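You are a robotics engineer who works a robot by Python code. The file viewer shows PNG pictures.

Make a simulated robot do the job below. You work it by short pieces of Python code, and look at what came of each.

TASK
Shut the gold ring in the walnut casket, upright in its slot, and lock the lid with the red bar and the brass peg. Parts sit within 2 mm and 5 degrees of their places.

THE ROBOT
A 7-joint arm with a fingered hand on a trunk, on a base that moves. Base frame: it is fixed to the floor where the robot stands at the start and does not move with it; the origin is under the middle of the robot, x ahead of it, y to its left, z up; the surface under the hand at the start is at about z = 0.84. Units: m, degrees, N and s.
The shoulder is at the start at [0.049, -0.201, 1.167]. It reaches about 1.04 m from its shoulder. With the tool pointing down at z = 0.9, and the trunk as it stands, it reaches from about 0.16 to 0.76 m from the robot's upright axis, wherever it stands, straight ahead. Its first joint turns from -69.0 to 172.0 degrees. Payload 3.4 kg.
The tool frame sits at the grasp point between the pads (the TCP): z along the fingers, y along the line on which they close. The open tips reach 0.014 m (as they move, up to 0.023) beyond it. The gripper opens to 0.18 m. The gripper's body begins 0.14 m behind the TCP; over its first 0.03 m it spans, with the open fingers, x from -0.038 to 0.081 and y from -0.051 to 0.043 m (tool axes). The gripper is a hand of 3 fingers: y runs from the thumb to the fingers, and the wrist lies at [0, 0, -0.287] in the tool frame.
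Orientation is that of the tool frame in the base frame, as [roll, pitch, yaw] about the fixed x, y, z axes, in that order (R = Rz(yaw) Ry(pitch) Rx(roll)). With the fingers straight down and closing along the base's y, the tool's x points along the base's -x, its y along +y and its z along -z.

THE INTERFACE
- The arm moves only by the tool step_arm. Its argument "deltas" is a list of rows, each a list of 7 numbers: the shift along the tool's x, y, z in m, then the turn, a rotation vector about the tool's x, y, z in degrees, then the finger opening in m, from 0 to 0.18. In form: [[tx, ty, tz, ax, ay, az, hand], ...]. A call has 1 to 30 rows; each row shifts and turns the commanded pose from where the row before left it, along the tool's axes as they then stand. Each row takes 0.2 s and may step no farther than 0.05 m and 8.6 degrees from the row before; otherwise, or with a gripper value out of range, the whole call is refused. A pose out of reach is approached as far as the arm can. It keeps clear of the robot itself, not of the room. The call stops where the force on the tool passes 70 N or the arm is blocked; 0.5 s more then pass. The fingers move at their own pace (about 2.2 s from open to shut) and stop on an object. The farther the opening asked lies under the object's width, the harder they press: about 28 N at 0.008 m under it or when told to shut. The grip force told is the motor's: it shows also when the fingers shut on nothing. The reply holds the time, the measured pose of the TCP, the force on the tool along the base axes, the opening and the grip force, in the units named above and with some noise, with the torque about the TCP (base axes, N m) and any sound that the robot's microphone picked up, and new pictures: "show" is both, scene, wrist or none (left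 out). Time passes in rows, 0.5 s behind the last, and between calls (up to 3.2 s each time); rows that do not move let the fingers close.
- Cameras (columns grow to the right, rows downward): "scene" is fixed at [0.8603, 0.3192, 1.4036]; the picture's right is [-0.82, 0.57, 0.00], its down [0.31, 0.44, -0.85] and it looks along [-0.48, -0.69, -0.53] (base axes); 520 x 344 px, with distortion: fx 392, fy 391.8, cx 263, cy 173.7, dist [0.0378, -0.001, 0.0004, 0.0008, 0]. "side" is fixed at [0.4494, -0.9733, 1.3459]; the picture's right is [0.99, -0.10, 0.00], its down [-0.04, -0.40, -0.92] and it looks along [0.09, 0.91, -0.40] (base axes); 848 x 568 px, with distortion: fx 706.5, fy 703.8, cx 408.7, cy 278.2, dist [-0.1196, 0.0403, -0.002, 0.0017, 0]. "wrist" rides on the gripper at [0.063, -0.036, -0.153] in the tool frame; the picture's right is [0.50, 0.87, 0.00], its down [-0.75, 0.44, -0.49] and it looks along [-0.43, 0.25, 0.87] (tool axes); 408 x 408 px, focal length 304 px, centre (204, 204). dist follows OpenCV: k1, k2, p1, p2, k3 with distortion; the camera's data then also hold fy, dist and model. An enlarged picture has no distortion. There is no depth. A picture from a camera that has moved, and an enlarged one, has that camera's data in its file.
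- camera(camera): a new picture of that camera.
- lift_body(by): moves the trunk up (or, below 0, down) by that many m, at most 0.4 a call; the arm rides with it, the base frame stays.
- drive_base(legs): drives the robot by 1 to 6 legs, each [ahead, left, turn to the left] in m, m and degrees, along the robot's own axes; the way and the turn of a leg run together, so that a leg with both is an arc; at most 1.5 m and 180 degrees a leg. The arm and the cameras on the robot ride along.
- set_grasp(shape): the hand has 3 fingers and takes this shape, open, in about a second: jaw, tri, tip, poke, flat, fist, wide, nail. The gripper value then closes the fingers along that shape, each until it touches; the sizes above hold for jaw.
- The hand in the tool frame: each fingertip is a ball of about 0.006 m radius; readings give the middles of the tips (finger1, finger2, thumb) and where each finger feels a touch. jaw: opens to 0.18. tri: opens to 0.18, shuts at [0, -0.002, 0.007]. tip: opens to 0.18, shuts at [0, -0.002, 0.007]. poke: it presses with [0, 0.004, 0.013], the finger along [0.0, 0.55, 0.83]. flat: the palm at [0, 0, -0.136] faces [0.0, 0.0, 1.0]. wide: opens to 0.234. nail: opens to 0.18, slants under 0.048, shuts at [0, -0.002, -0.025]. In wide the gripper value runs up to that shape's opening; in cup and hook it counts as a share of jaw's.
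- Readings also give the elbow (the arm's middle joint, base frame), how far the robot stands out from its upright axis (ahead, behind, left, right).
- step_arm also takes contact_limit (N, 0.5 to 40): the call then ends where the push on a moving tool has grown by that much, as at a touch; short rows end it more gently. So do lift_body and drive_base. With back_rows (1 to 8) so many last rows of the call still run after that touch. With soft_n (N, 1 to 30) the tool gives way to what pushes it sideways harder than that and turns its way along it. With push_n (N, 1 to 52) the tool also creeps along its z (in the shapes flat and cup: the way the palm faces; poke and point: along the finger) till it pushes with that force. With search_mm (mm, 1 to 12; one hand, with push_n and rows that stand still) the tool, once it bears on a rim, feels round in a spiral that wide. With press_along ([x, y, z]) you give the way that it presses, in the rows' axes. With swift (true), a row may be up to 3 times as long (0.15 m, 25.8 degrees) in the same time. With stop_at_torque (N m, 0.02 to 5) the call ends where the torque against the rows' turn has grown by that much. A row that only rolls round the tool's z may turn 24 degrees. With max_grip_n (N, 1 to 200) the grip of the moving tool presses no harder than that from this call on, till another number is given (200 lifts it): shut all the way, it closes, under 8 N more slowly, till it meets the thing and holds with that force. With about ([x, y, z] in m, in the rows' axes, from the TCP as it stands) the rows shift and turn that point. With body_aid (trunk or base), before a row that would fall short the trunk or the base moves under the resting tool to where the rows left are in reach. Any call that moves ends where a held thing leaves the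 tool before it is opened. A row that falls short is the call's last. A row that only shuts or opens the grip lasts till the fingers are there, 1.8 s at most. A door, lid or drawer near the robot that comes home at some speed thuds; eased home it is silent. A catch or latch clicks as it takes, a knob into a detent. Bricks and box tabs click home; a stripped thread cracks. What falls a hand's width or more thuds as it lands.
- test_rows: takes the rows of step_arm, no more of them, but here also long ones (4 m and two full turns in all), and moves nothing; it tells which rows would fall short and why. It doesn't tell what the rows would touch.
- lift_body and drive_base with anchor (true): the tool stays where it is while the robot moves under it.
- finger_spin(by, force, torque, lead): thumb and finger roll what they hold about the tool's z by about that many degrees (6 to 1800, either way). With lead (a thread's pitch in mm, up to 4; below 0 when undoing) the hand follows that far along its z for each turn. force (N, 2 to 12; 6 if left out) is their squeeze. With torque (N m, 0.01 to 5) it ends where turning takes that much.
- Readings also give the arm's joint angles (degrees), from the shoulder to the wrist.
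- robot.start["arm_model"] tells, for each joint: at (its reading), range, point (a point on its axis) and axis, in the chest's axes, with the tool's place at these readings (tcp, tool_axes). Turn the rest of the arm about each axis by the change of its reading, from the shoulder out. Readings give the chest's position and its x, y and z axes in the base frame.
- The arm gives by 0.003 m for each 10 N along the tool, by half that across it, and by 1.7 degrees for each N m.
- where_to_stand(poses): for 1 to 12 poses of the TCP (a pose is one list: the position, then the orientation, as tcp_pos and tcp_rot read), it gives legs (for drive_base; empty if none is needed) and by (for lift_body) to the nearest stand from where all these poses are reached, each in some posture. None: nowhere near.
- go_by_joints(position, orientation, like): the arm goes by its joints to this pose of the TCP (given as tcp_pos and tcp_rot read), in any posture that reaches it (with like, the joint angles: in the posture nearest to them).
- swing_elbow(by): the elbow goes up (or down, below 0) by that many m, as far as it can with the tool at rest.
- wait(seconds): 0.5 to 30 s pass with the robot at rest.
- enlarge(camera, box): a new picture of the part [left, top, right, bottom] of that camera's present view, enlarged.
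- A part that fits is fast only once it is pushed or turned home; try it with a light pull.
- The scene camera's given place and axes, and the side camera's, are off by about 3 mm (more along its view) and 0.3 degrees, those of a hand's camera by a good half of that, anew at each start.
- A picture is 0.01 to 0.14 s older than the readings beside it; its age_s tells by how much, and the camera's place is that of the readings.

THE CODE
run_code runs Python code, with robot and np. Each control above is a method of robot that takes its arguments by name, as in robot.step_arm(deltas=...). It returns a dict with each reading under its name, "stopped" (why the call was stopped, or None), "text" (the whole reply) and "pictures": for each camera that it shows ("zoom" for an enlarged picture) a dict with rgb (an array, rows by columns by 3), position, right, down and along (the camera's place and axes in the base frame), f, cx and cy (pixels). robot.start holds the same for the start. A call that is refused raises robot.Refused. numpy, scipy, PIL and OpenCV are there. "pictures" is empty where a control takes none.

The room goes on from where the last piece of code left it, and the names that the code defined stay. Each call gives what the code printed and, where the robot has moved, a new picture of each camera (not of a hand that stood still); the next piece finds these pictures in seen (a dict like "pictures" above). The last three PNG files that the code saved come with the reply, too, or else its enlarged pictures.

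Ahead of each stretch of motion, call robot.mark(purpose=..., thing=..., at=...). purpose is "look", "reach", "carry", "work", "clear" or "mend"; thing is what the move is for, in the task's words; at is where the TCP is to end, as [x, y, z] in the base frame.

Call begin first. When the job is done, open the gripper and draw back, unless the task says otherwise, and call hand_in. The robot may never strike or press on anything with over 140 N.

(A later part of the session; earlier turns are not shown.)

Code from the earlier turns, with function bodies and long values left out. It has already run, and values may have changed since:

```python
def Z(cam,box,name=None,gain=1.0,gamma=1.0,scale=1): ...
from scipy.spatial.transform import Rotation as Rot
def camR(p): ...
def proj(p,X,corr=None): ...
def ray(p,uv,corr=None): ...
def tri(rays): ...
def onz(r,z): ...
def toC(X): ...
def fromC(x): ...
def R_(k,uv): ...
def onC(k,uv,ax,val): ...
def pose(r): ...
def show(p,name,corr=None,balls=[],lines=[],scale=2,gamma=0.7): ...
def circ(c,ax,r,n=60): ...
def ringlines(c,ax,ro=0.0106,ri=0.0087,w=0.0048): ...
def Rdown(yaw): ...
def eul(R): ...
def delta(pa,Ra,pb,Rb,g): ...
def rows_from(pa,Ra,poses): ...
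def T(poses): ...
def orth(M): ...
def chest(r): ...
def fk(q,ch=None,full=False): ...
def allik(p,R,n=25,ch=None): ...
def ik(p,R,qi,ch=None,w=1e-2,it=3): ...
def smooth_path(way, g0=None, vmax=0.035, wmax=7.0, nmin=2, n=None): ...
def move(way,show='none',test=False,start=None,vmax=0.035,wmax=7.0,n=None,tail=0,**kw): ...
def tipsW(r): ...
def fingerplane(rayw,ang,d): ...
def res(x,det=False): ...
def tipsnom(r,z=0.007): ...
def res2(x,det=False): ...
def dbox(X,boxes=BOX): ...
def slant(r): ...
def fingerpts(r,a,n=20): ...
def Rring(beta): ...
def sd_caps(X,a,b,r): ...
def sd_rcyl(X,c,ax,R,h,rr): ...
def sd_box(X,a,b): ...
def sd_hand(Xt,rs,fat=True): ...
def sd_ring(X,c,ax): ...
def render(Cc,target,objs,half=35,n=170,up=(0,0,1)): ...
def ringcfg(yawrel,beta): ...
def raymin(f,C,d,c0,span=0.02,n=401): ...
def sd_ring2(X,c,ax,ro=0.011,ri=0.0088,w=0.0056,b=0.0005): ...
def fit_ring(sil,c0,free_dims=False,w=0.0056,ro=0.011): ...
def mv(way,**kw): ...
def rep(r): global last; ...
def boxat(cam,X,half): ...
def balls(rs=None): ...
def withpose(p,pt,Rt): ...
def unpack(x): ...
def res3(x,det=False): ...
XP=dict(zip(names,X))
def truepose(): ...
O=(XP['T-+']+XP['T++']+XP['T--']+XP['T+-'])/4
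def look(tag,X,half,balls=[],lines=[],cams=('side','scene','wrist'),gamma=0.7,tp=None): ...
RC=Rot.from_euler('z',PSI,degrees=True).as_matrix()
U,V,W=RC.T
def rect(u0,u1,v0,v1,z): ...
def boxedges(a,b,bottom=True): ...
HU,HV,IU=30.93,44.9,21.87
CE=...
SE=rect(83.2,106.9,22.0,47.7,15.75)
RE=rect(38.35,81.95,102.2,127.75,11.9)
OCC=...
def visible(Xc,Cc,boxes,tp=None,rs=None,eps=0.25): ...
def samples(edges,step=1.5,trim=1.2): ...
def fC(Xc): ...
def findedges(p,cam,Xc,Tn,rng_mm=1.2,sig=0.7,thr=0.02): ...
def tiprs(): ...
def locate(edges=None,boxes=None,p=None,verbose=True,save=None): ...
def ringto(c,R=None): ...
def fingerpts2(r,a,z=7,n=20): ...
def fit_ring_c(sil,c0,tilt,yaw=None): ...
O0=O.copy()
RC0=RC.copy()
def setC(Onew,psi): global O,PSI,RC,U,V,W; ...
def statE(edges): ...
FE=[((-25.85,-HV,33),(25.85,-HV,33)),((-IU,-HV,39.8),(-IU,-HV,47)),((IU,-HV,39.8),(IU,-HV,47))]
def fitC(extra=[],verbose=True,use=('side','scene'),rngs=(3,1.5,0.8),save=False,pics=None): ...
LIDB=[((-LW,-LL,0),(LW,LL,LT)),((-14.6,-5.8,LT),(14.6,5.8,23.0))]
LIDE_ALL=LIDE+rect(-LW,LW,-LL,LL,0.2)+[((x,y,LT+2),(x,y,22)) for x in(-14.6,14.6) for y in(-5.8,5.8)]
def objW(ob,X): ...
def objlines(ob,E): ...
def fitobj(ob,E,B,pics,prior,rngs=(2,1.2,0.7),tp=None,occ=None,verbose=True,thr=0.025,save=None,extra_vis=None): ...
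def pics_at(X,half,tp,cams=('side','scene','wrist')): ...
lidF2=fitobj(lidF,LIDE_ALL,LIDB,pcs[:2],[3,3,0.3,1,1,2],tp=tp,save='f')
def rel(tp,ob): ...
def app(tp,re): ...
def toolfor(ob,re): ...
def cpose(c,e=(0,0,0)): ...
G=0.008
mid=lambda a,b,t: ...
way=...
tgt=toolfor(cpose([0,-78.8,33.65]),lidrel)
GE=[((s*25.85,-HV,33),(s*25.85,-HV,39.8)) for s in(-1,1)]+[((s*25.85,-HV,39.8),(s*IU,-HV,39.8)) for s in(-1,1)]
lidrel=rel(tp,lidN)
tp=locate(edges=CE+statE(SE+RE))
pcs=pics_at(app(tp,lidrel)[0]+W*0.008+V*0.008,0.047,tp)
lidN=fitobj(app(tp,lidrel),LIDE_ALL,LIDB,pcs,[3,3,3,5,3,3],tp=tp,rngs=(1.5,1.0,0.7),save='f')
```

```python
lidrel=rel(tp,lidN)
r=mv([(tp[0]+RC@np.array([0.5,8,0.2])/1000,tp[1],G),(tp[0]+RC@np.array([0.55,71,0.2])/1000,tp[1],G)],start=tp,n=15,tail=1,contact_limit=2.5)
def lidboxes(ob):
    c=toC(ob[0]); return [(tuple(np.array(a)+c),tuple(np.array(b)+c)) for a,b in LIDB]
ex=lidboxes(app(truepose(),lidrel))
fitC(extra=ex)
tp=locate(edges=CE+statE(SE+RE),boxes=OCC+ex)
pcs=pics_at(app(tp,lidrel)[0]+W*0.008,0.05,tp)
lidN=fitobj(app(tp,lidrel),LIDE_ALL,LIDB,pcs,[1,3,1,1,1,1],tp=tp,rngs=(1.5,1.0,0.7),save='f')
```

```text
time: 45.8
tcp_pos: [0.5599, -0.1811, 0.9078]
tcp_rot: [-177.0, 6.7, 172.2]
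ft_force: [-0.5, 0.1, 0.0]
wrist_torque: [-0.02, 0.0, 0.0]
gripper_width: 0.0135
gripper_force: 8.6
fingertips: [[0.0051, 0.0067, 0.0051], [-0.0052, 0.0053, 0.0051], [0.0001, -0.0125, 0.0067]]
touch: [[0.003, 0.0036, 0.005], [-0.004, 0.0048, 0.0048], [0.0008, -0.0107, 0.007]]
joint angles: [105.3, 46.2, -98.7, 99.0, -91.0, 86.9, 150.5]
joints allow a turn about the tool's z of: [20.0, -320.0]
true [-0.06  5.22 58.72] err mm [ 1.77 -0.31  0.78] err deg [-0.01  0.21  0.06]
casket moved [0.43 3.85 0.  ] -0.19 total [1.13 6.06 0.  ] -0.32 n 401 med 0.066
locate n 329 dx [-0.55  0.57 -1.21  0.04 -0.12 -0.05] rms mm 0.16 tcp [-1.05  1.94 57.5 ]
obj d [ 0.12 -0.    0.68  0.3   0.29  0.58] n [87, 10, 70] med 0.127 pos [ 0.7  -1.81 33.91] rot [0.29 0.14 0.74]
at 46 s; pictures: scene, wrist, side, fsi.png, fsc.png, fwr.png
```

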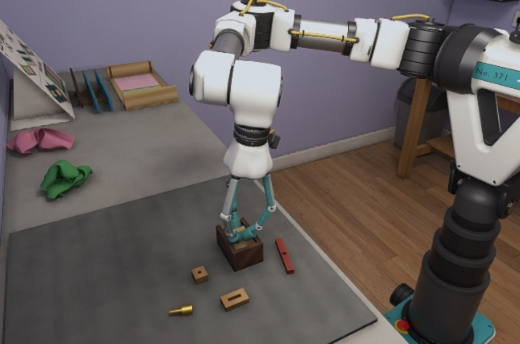

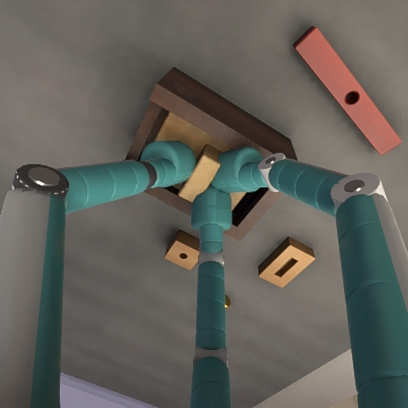

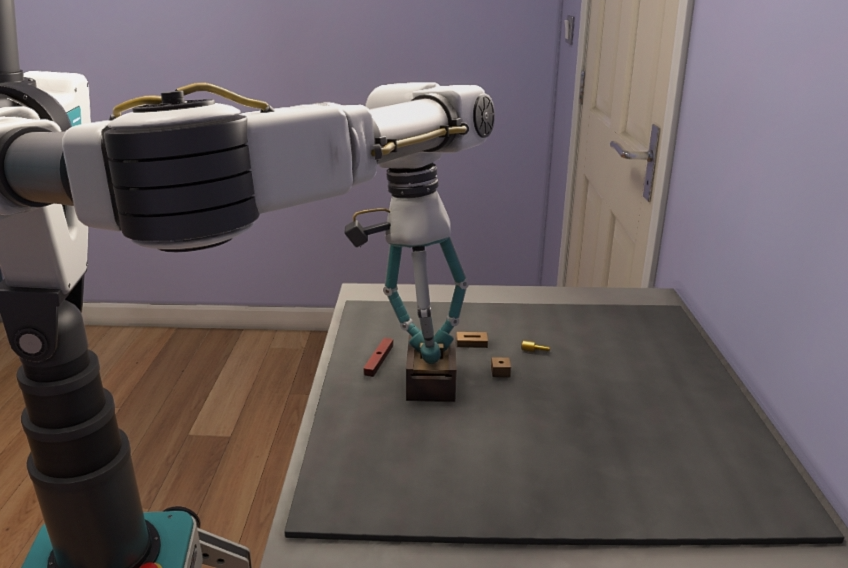

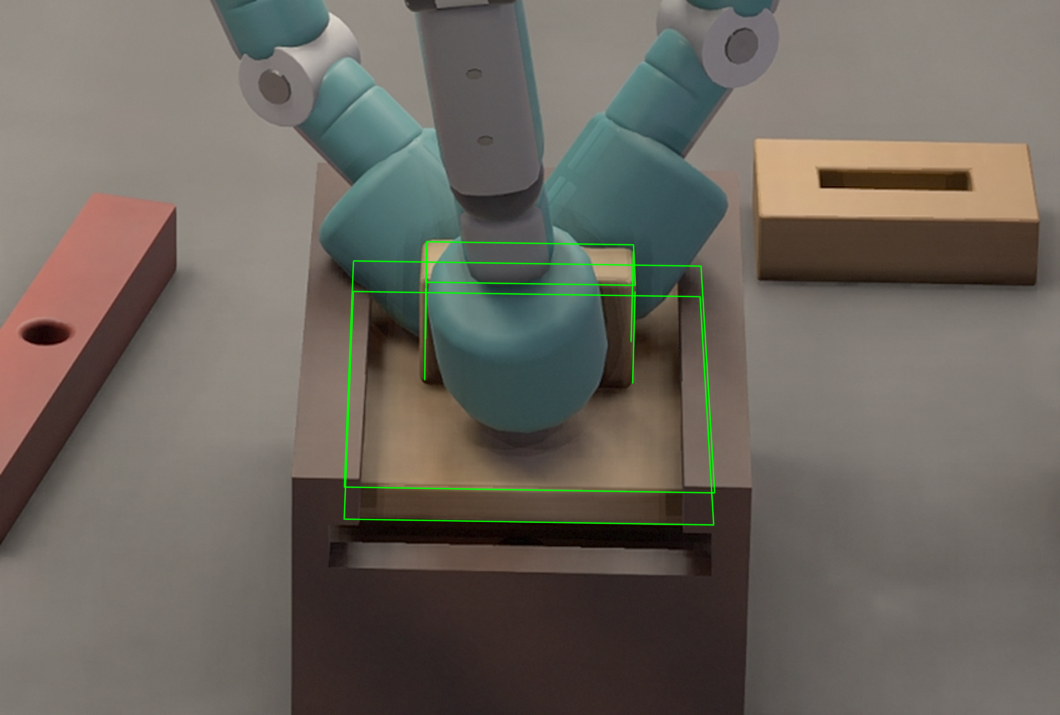

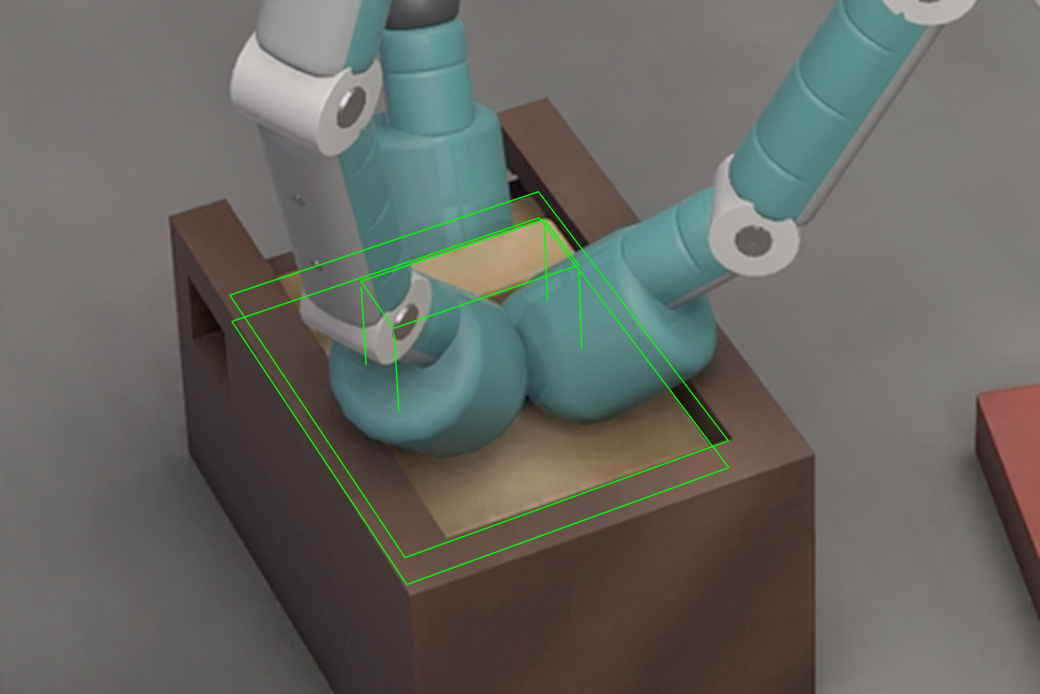

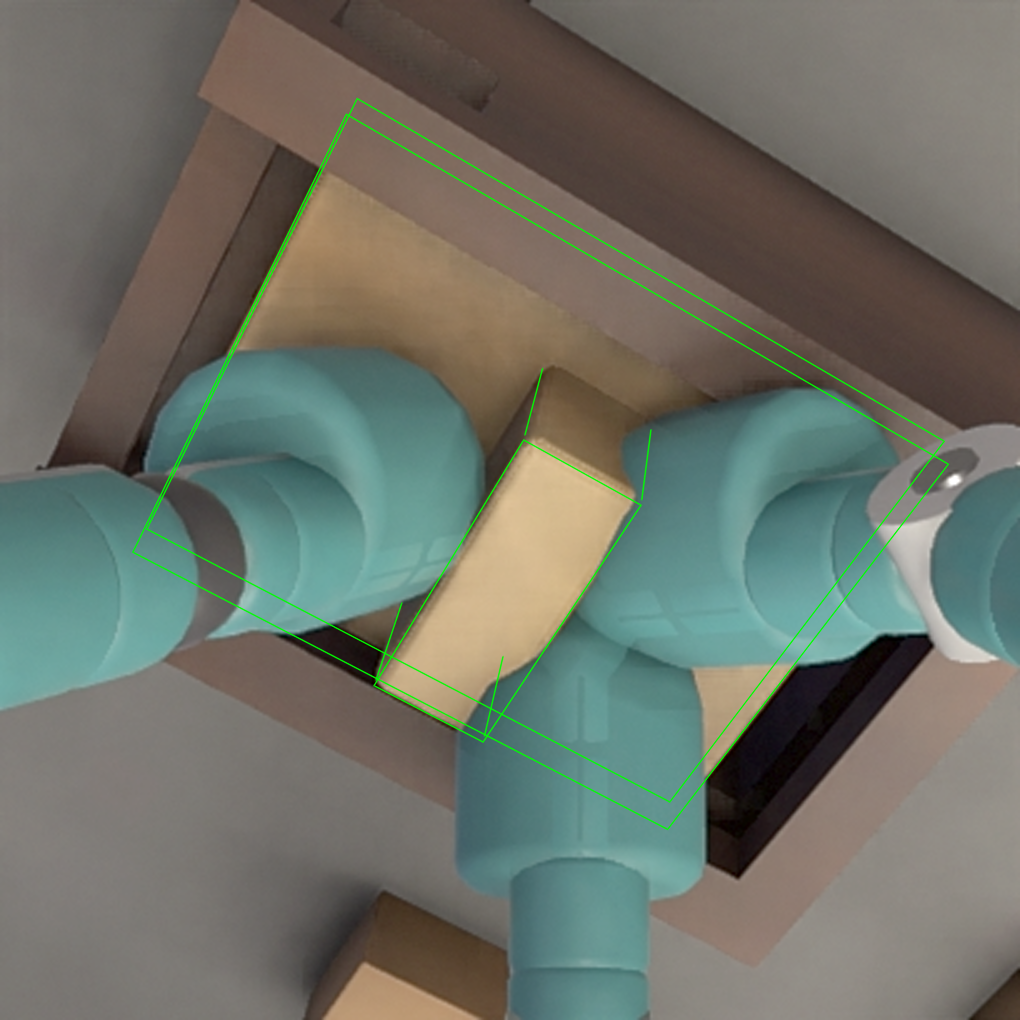

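```python
lidrel=rel(tp,lidN)
Rn=Rot.from_euler('z',-0.3,degrees=True).as_matrix()@tp[1]
r=mv([(tp[0]+RC@np.array([-0.45,1.5,-0.3])/1000,Rn,G),(tp[0]+RC@np.array([-0.5,12.3,-0.3])/1000,Rn,G)],start=tp,n=6,tail=1,contact_limit=3)
ex=lidboxes(app(truepose(),lidrel))
fitC(extra=ex)
tp=locate(edges=CE+statE(SE+RE),boxes=OCC+ex)
pcs=pics_at(app(tp,lidrel)[0]+W*0.008,0.05,tp)
lidN=fitobj(app(tp,lidrel),LIDE_ALL,LIDB,pcs,[1,3,1,1,1,1],tp=tp,rngs=(1.5,1.0,0.7))
look('a',fromC([0,-25,38]),0.032,[],[],tp=tp,gamma=0.55)
```

```text
time: 47.5
tcp_pos: [0.5616, -0.169, 0.9058]
tcp_rot: [-177.0, 6.7, 171.7]
ft_force: [-0.5, -0.5, 0.0]
wrist_torque: [-0.06, -0.03, -0.02]
gripper_width: 0.0135
gripper_force: 8.3
fingertips: [[0.0049, 0.006, 0.0049], [-0.0052, 0.0053, 0.0051], [0.0001, -0.0125, 0.0067]]
touch: [[0.0035, 0.004, 0.0053], [-0.004, 0.005, 0.005], [-0.0004, -0.009, 0.007]]
joint angles: [105.1, 44.5, -98.5, 98.4, -90.9, 87.0, 152.1]
joints allow a turn about the tool's z of: [20.0, -320.0]
true [-0.52 13.59 56.72] err mm [ 1.03 -0.65 -0.49] err deg [-0.17  0.18 -0.14]
casket moved [-0.37  1.16  0.  ] -0.27 total [0.77 7.22 0.  ] -0.59 n 407 med 0.056
locate n 347 dx [-1.27  0.64  0.23  0.23 -0.14 -0.01] rms mm 0.179 tcp [-1.49 13.07 56.95]
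obj d [ 0.07 -0.4  -0.17 -1.   -0.04 -0.09] n [88, 10, 56] med 0.149 pos [ 0.31  8.94 33.18] rot [-0.65  0.15  0.47]
at 48 s; pictures: scene, wrist, side, asi.png, asc.png, awr.png
```

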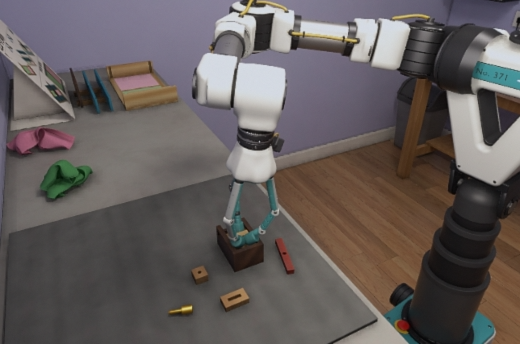

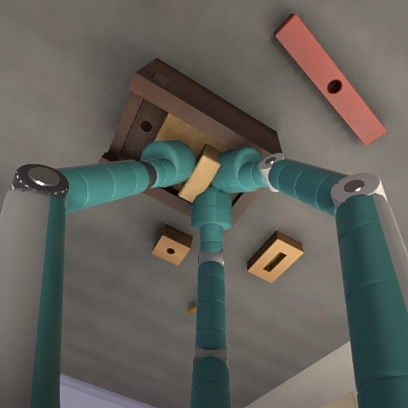

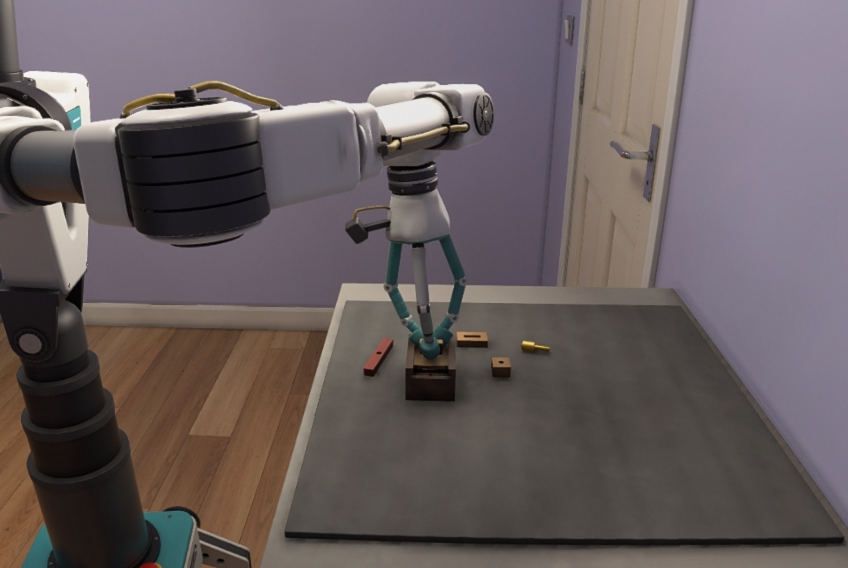

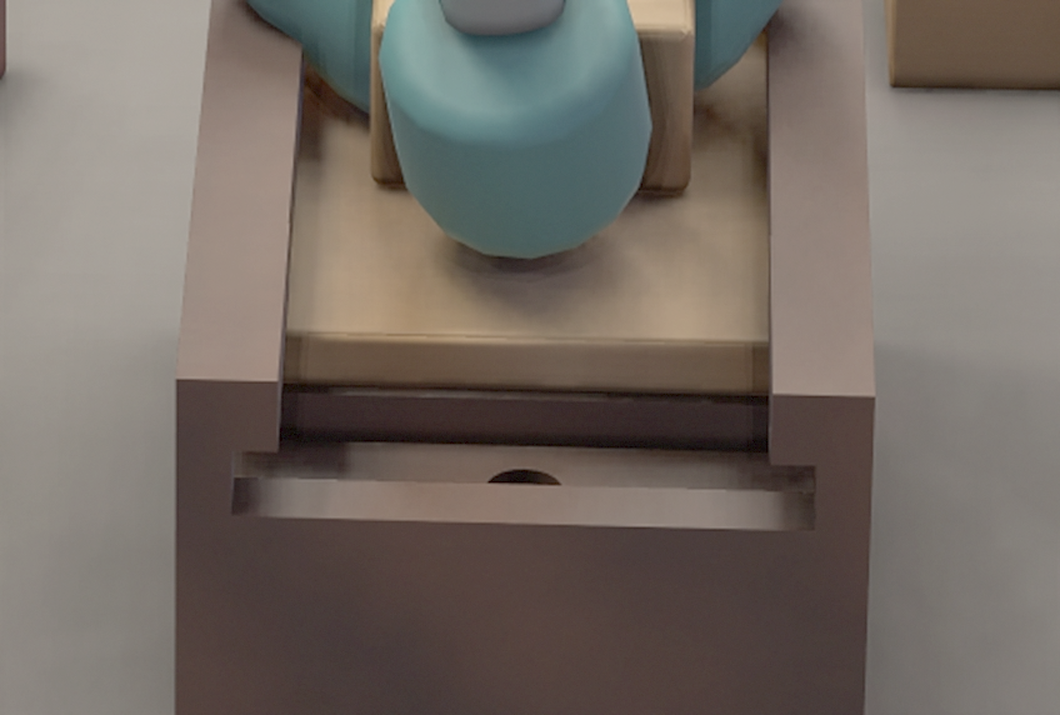

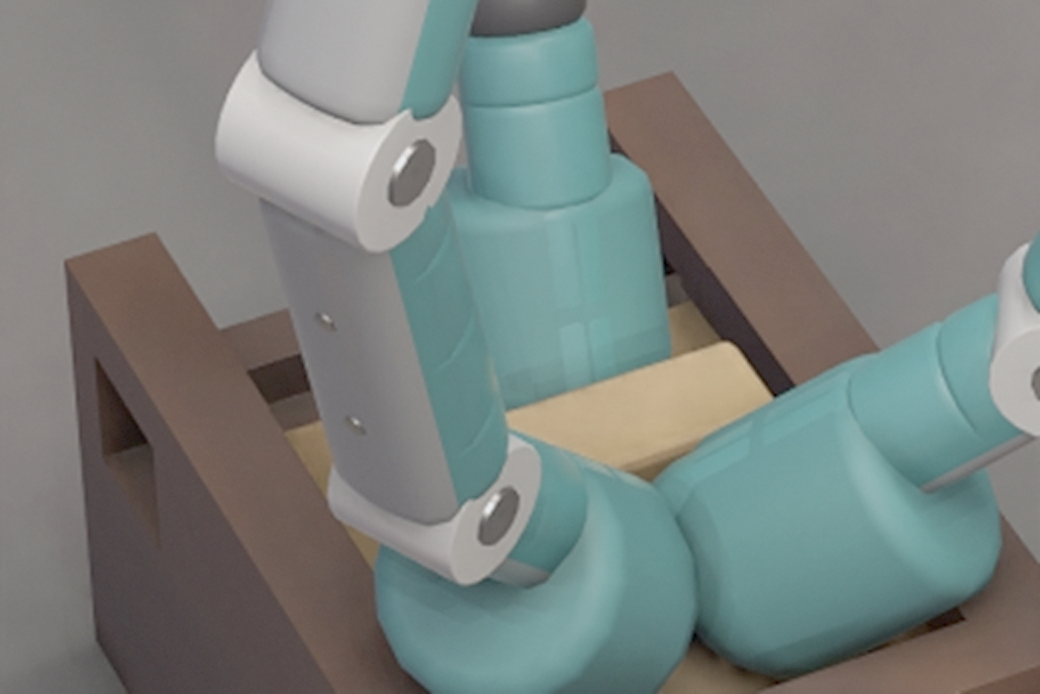

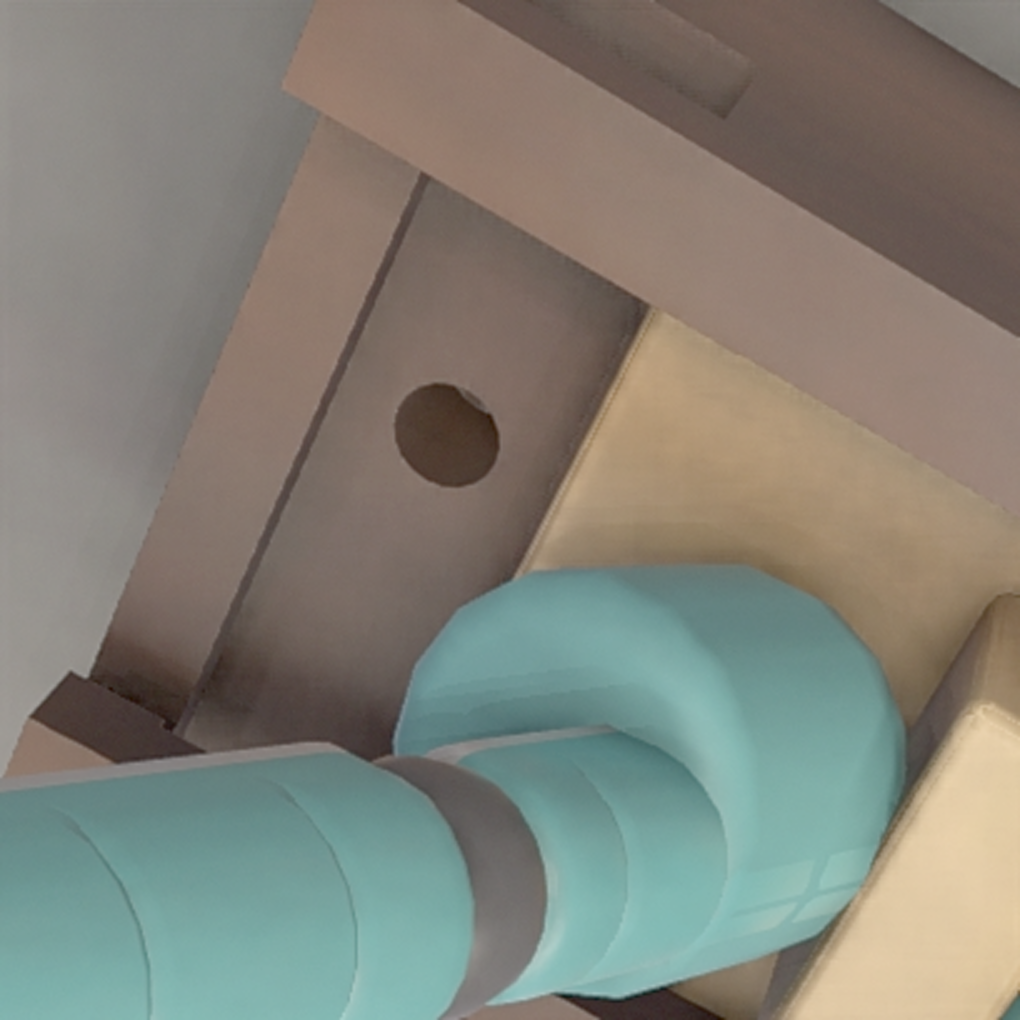

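```python
print([onC('awr',uv,2,33.3).round(2) for uv in [(648,305),(518,573)]],[onC('awr',uv,2,28.2).round(2) for uv in [(447,435),(395,430),(499,440),(443,383),(452,487)]])
bc=np.mean([XP[k] for k in ['b--','b+-','b++','b-+']],0); bv=(XP['b++']+XP['b-+']-XP['b--']-XP['b+-'])/2
byaw=np.degrees(np.arctan2(bv[1],bv[0])); print(bc,byaw,toC(bc))
BL,BW,BH=44.2,6.8,11.9
BARB=[((-BL,-BW,0),(BL,BW,BH))]
BARE=rect(-BL,BL,-BW,BW,BH-0.1)+rect(-BL,BL,-BW,BW,0.2)+[((x,y,1),(x,y,BH-1)) for x in(-BL,BL) for y in(-BW,BW)]
bar=(np.r_[bc[:2],O[2]],Rot.from_euler('z',byaw,degrees=True).as_matrix())
def handpts(r):
    out=[]
    for a in (30,150,-90):
        X=fingerpts(r,a,12); er=np.array([np.cos(np.radians(a)),np.sin(np.radians(a)),0])
        pip=(58+(r-18.5)*0.33)*er+[0,0,-71]
        out.append(np.vstack([X,np.linspace(X[-1],pip,10)]))
    return out
def clear(poses,objs,sub=3,start=None):
    res=[]
    seq=([start] if start else [])+list(poses)
    for i in range(1,len(seq)):
        best={}
        for t in np.linspace(0,1,sub+1)[1:]:
            p=seq[i-1][0]*(1-t)+seq[i][0]*t; R=mid(seq[i-1][1],seq[i][1],t); g=seq[i-1][2]*(1-t)+seq[i][2]*t
            for k,X in enumerate(handpts(6.3+g*500)):
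                Xw=p+X@R.T/1000
                for nm,(ob,B) in objs.items():
                    d=dbox((Xw-ob[0])@ob[1]*1000,B).min()-6.35
                    if d<best.get(nm,(1e9,))[0]: best[nm]=(d,k)
        res.append(best); print(i,toC(seq[i][0]).round(0),round(seq[i][2],3),{k:'%.1f(%d)'%v for k,v in best.items() if v[0]<25})
MATB=[((-500,-500,-10),(500,500,0))]
def world(): return {'casket':((O,RC),OCC[:7]),'lid':(lidN,LIDB),'bar':(bar,BARB),'mat':((O,RC),MATB),'stands':((O0,RC0),OCC[7:])}
RB=Rdown(byaw)
barTCP=bar[0]+bar[1][:,0]*0.020+W*0.0073-RB@np.array([0,-0.0044,0.007])
offs=[(0,0.3,0),(1,1,1.5),(1.5,1,5),(1.5,1.5,12),(0,4,22)]
posesR=[(tp[0]+RC@np.array(o)/1000,tp[1],g) for o,g in zip(offs,[0.019,0.024,0.024,0.028,0.034])]
posesR+=smooth_path([posesR[-1],((posesR[-1][0]+barTCP)/2*[1,1,0]+[0,0,0.935],mid(tp[1],RB,0.5),0.034),(barTCP+W*0.055+[0.004,-0.004,0],mid(tp[1],RB,0.9),0.034),(barTCP+W*0.02,RB,0.034)],vmax=0.025)
clear(posesR+[(barTCP,RB,0.032)],world(),start=(tp[0],tp[1],0.012))
print(robot.test_rows(deltas=rows_from(*tp,posesR))['text'])
```

```text
[array([-16.51, -23.11,  33.3 ]), array([  3.57, -22.89,  33.3 ])] [array([ -0.1 , -30.98,  28.2 ]), array([  1.4 , -34.06,  28.2 ]), array([ -1.59, -27.91,  28.2 ]), array([ -3.13, -32.57,  28.2 ]), array([  2.97, -29.3 ,  28.2 ])]
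[ 0.4961 -0.118   0.861 ] 67.94421555518606 [-72.3899  53.3758  11.8957]
1 [-1. 13. 57.] 0.019 {'casket': '-0.0(0)', 'lid': '-2.4(2)'}
2 [-0. 14. 58.] 0.024 {'casket': '-0.1(0)', 'lid': '0.1(1)'}
3 [ 0. 14. 62.] 0.024 {'casket': '0.9(0)', 'lid': '1.5(1)'}
4 [ 0. 15. 69.] 0.028 {'casket': '3.9(0)', 'lid': '2.2(0)'}
5 [-1. 17. 79.] 0.034 {'casket': '9.8(0)', 'lid': '6.8(0)'}
6 [-2. 18. 80.] 0.034 {'casket': '15.9(0)', 'lid': '13.3(2)'}
7 [-5. 20. 81.] 0.034 {'casket': '16.9(0)', 'lid': '13.5(2)'}
8 [-10.  24.  83.] 0.034 {'casket': '18.7(0)', 'lid': '14.1(2)'}
9 [-16.  29.  85.] 0.034 {'casket': '20.8(0)', 'lid': '15.3(2)'}
10 [-22.  34.  85.] 0.034 {'casket': '23.8(0)', 'lid': '16.6(2)'}
11 [-28.  39.  86.] 0.034 {'lid': '17.3(2)'}
12 [-35.  44.  86.] 0.034 {'lid': '18.4(2)'}
13 [-41.  49.  86.] 0.034 {'lid': '21.5(2)'}
14 [-49.  55.  84.] 0.034 {'casket': '24.3(2)'}
15 [-56.  61.  80.] 0.034 {'casket': '21.5(2)'}
16 [-62.  67.  76.] 0.034 {'casket': '20.3(2)'}
17 [-67.  70.  69.] 0.034 {'casket': '20.2(2)'}
18 [-70.  73.  53.] 0.034 {'casket': '16.5(2)'}
19 [-72.  74.  39.] 0.034 {'casket': '13.3(2)', 'lid': '21.9(2)', 'bar': '15.5(1)'}
20 [-72.  74.  34.] 0.034 {'casket': '13.0(2)', 'lid': '20.7(2)', 'bar': '11.6(1)', 'mat': '20.9(0)'}
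21 [-72.  74.  14.] 0.032 {'casket': '10.9(2)', 'lid': '16.1(2)', 'bar': '2.4(1)', 'mat': '0.9(0)'}
every row is in reach
fingertips at the last pose, as now bent (base frame): [[0.492, -0.101, 0.878], [0.496, -0.092, 0.878], [0.512, -0.104, 0.876]]
at 48 s; pictures: scene, wrist, side
```

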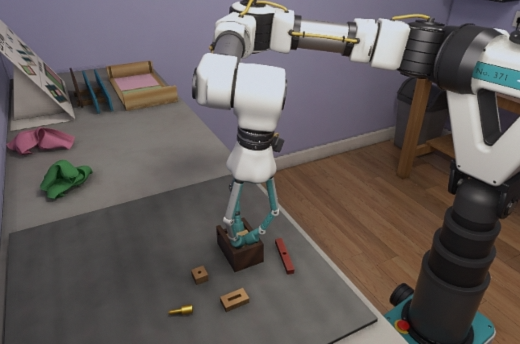

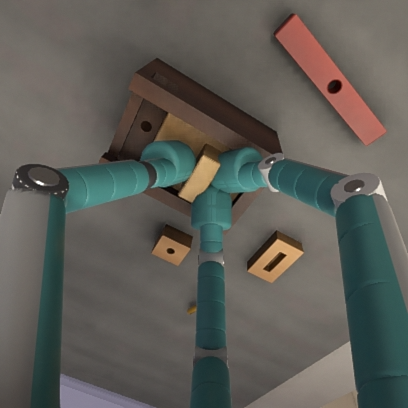

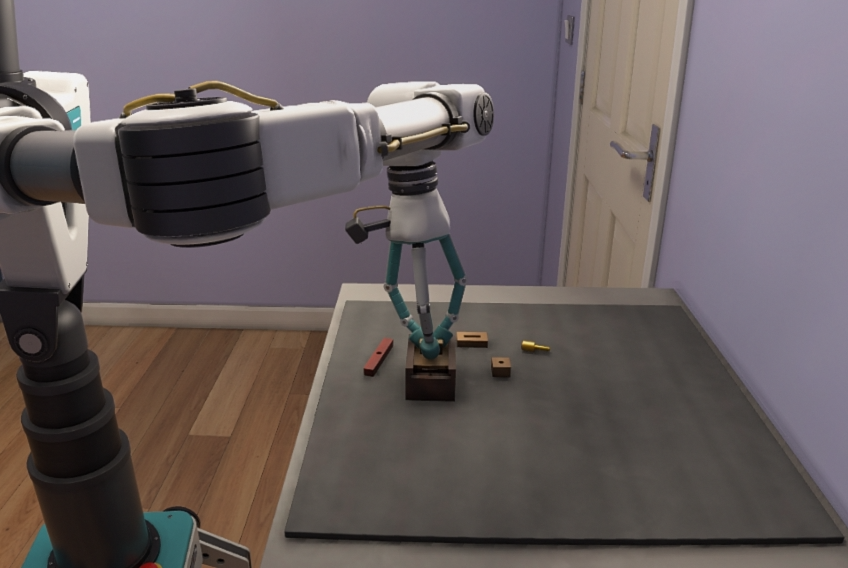

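```python
robot.mark(purpose='clear',thing='lid',at=[float(x) for x in posesR[4][0]])
ps=[(p,R,g) for (p,R,_),g in zip(posesR[:5],[0.0185,0.022,0.0255,0.029,0.034])]
r=rep(robot.step_arm(deltas=rows_from(*tp,ps)))
fitC(extra=ex)
tp=locate(edges=CE+statE(SE+RE),boxes=OCC+ex)
pcs=pics_at(fromC([0,5,42]),0.05,tp)
lidN=fitobj(cpose([0,9,33.1]),LIDE_ALL,LIDB,pcs,[1,3,0.2,0.1,0.1,1],tp=tp,rngs=(1.5,1.0,0.7),save='f')
```

```text
time: 49.5
tcp_pos: [0.5612, -0.1648, 0.9275]
tcp_rot: [-177.0, 6.7, 171.7]
ft_force: [0.5, 0.2, 0.3]
wrist_torque: [-0.01, -0.02, -0.01]
gripper_width: 0.0336
gripper_force: 0.1
fingertips: [[0.0198, 0.0121, 0.0071], [-0.021, 0.0111, 0.0069], [0.0002, -0.0235, 0.006]]
joint angles: [106.6, 44.0, -97.3, 98.0, -89.5, 88.9, 152.0]
joints allow a turn about the tool's z of: [20.0, -320.0]
casket moved [0.12 0.27 0.  ] -0.1 total [0.9  7.49 0.  ] -0.69 n 460 med 0.097
locate n 343 dx [-0.31  0.89  0.14  0.02 -0.03 -0.04] rms mm 0.144 tcp [-1.67 17.14 78.55]
obj d [ 0.33 -0.12  0.02 -0.45 -0.93  0.37] n [110, 65, 117] med 0.185 pos [ 0.33  8.88 33.12] rot [-0.46 -0.93  0.37]
at 50 s; pictures: scene, wrist, side, fsi.png, fsc.png, fwr.png
```

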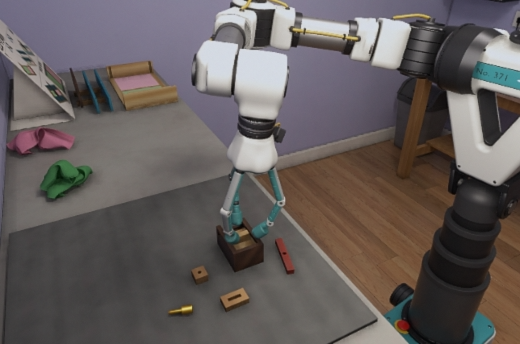

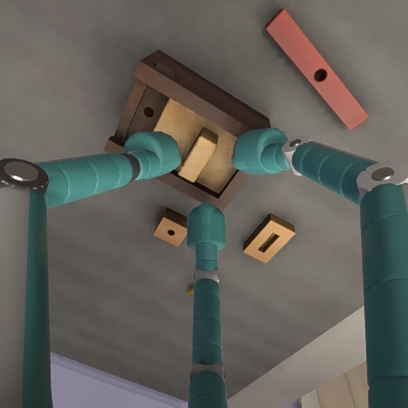

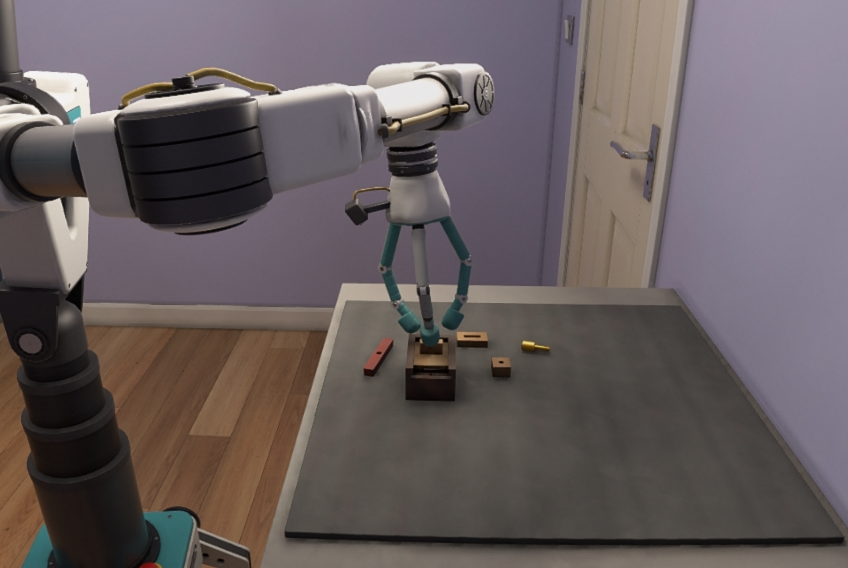

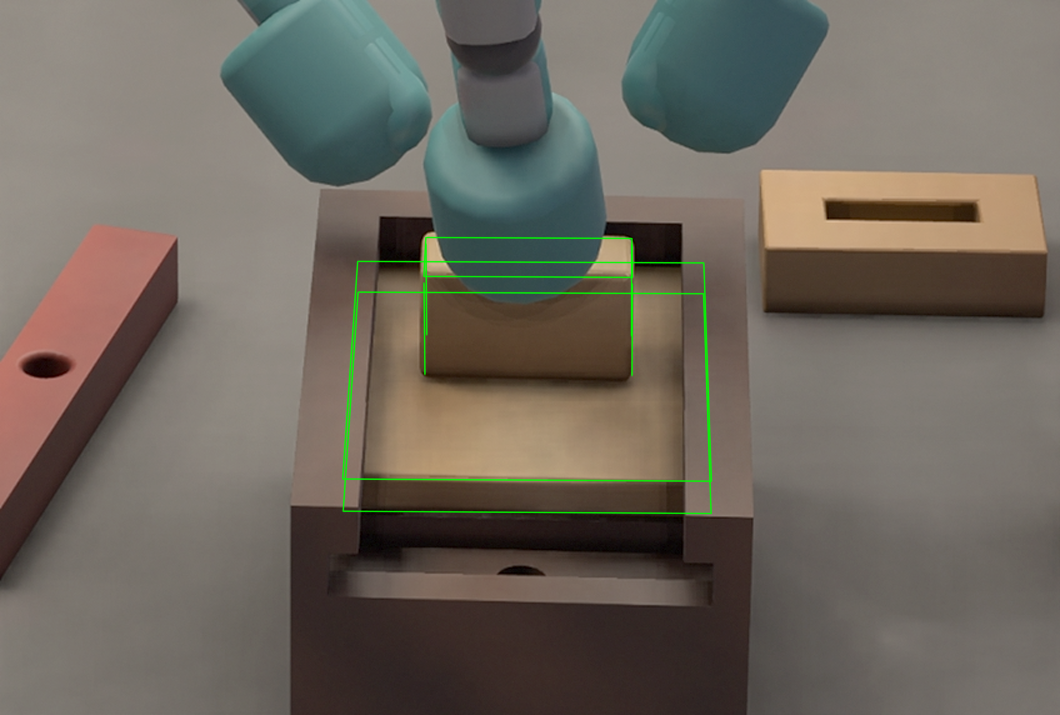

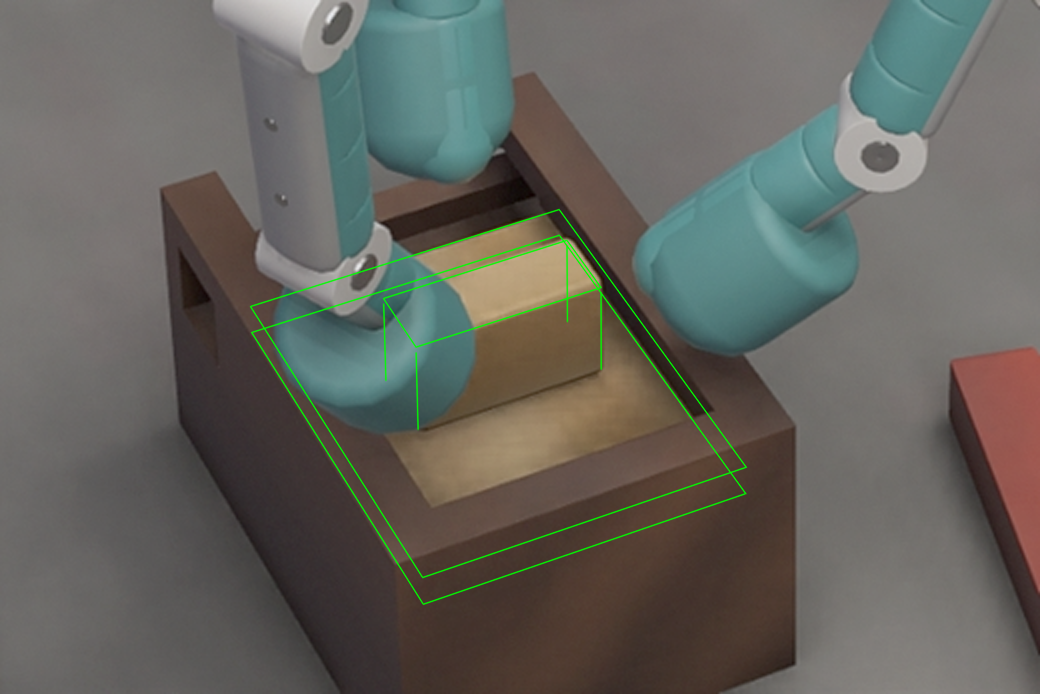

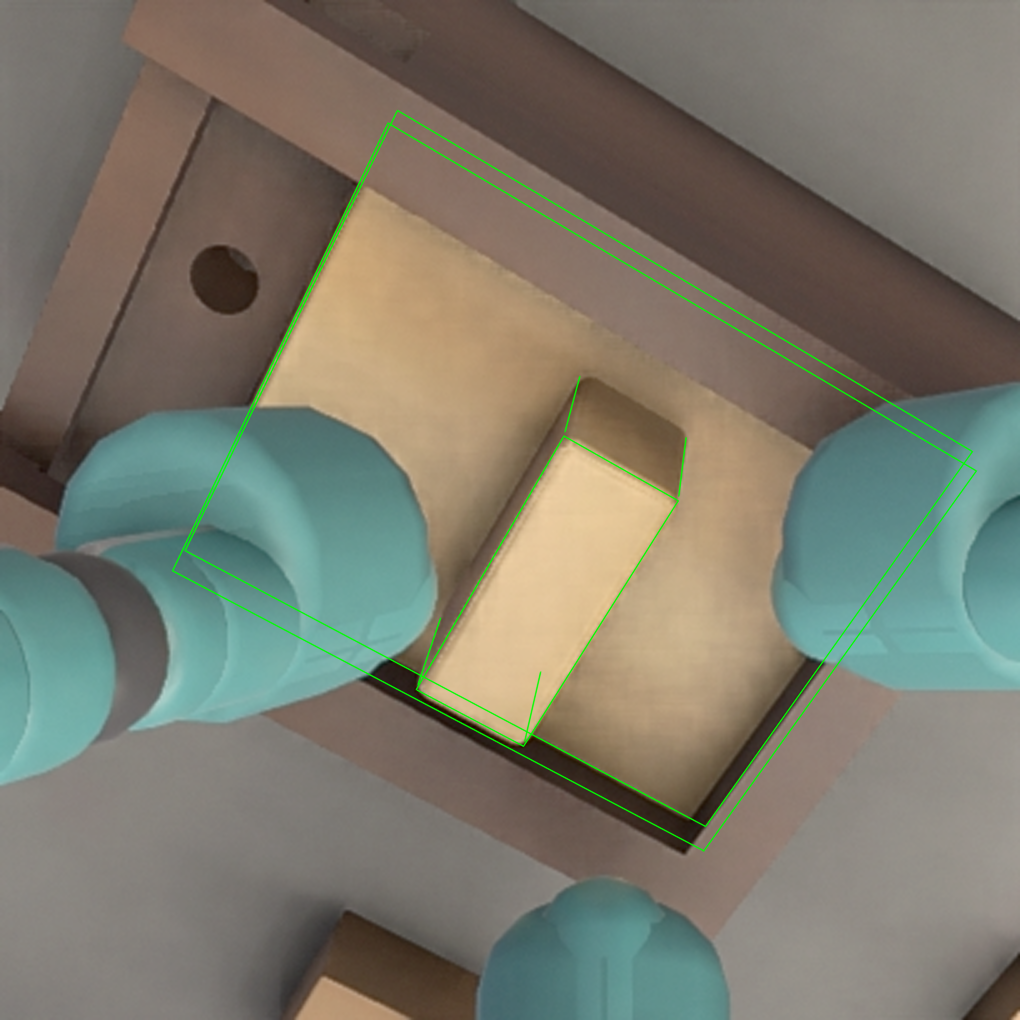

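```python
lidN=cpose([0.1,8.9,33.1]); ex=lidboxes(lidN)
robot.mark(purpose='reach',thing='red bar',at=[float(x) for x in barTCP])
way=[((tp[0]+barTCP)/2*[1,1,0]+[0,0,0.935],mid(tp[1],RB,0.5),0.034),(barTCP+W*0.055+[0.002,-0.002,0],mid(tp[1],RB,0.9),0.034),(barTCP+W*0.02,RB,0.034)]
r=mv(way,start=tp,vmax=0.022,tail=1)
fitC(extra=ex)
tp=locate(edges=CE+statE(SE+RE),boxes=OCC+ex)
pcs=pics_at(bar[0]+W*0.006,0.052,tp)
barN=fitobj(bar,BARE,BARB,pcs,[2,2,0.2,0.05,0.05,1],tp=tp,rngs=(1.5,1.0,0.7),save='f')
print(toC(bar[0]))
```

```text
time: 53.0
tcp_pos: [0.5006, -0.0992, 0.8836]
tcp_rot: [-179.7, -0.3, -112.0]
ft_force: [-0.6, -0.7, 0.0]
wrist_torque: [0.01, 0.0, 0.01]
gripper_width: 0.0336
gripper_force: 0.1
fingertips: [[0.0198, 0.0121, 0.0071], [-0.021, 0.0111, 0.0069], [0.0002, -0.0235, 0.006]]
joint angles: [100.7, 39.9, -96.0, 102.9, -87.3, 86.9, 84.7]
joints allow a turn about the tool's z of: [90.0, -250.0]
true [-70.92  72.27  34.52] err mm [ 1.25 -1.18  0.22] err deg [-0.31 -0.22  0.11]
casket moved [ 0.02 -0.    0.  ] -0.02 total [0.92 7.49 0.  ] -0.72 n 554 med 0.094
locate n 172 dx [-0.24  0.58 -0.61  0.02  0.    0.  ] rms mm 0.098 tcp [-71.21  72.82  33.91]
obj d [ 0.14 -0.24  0.51  0.06 -0.   -0.05] n [260, 237, 265] med 0.09 pos [-72.51  52.71   0.51] rot [ 0.01 -0.05 76.34]
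[-72.6456  52.9516   0.    ]
at 53 s; pictures: scene, wrist, side, fsi.png, fsc.png, fwr.png
```

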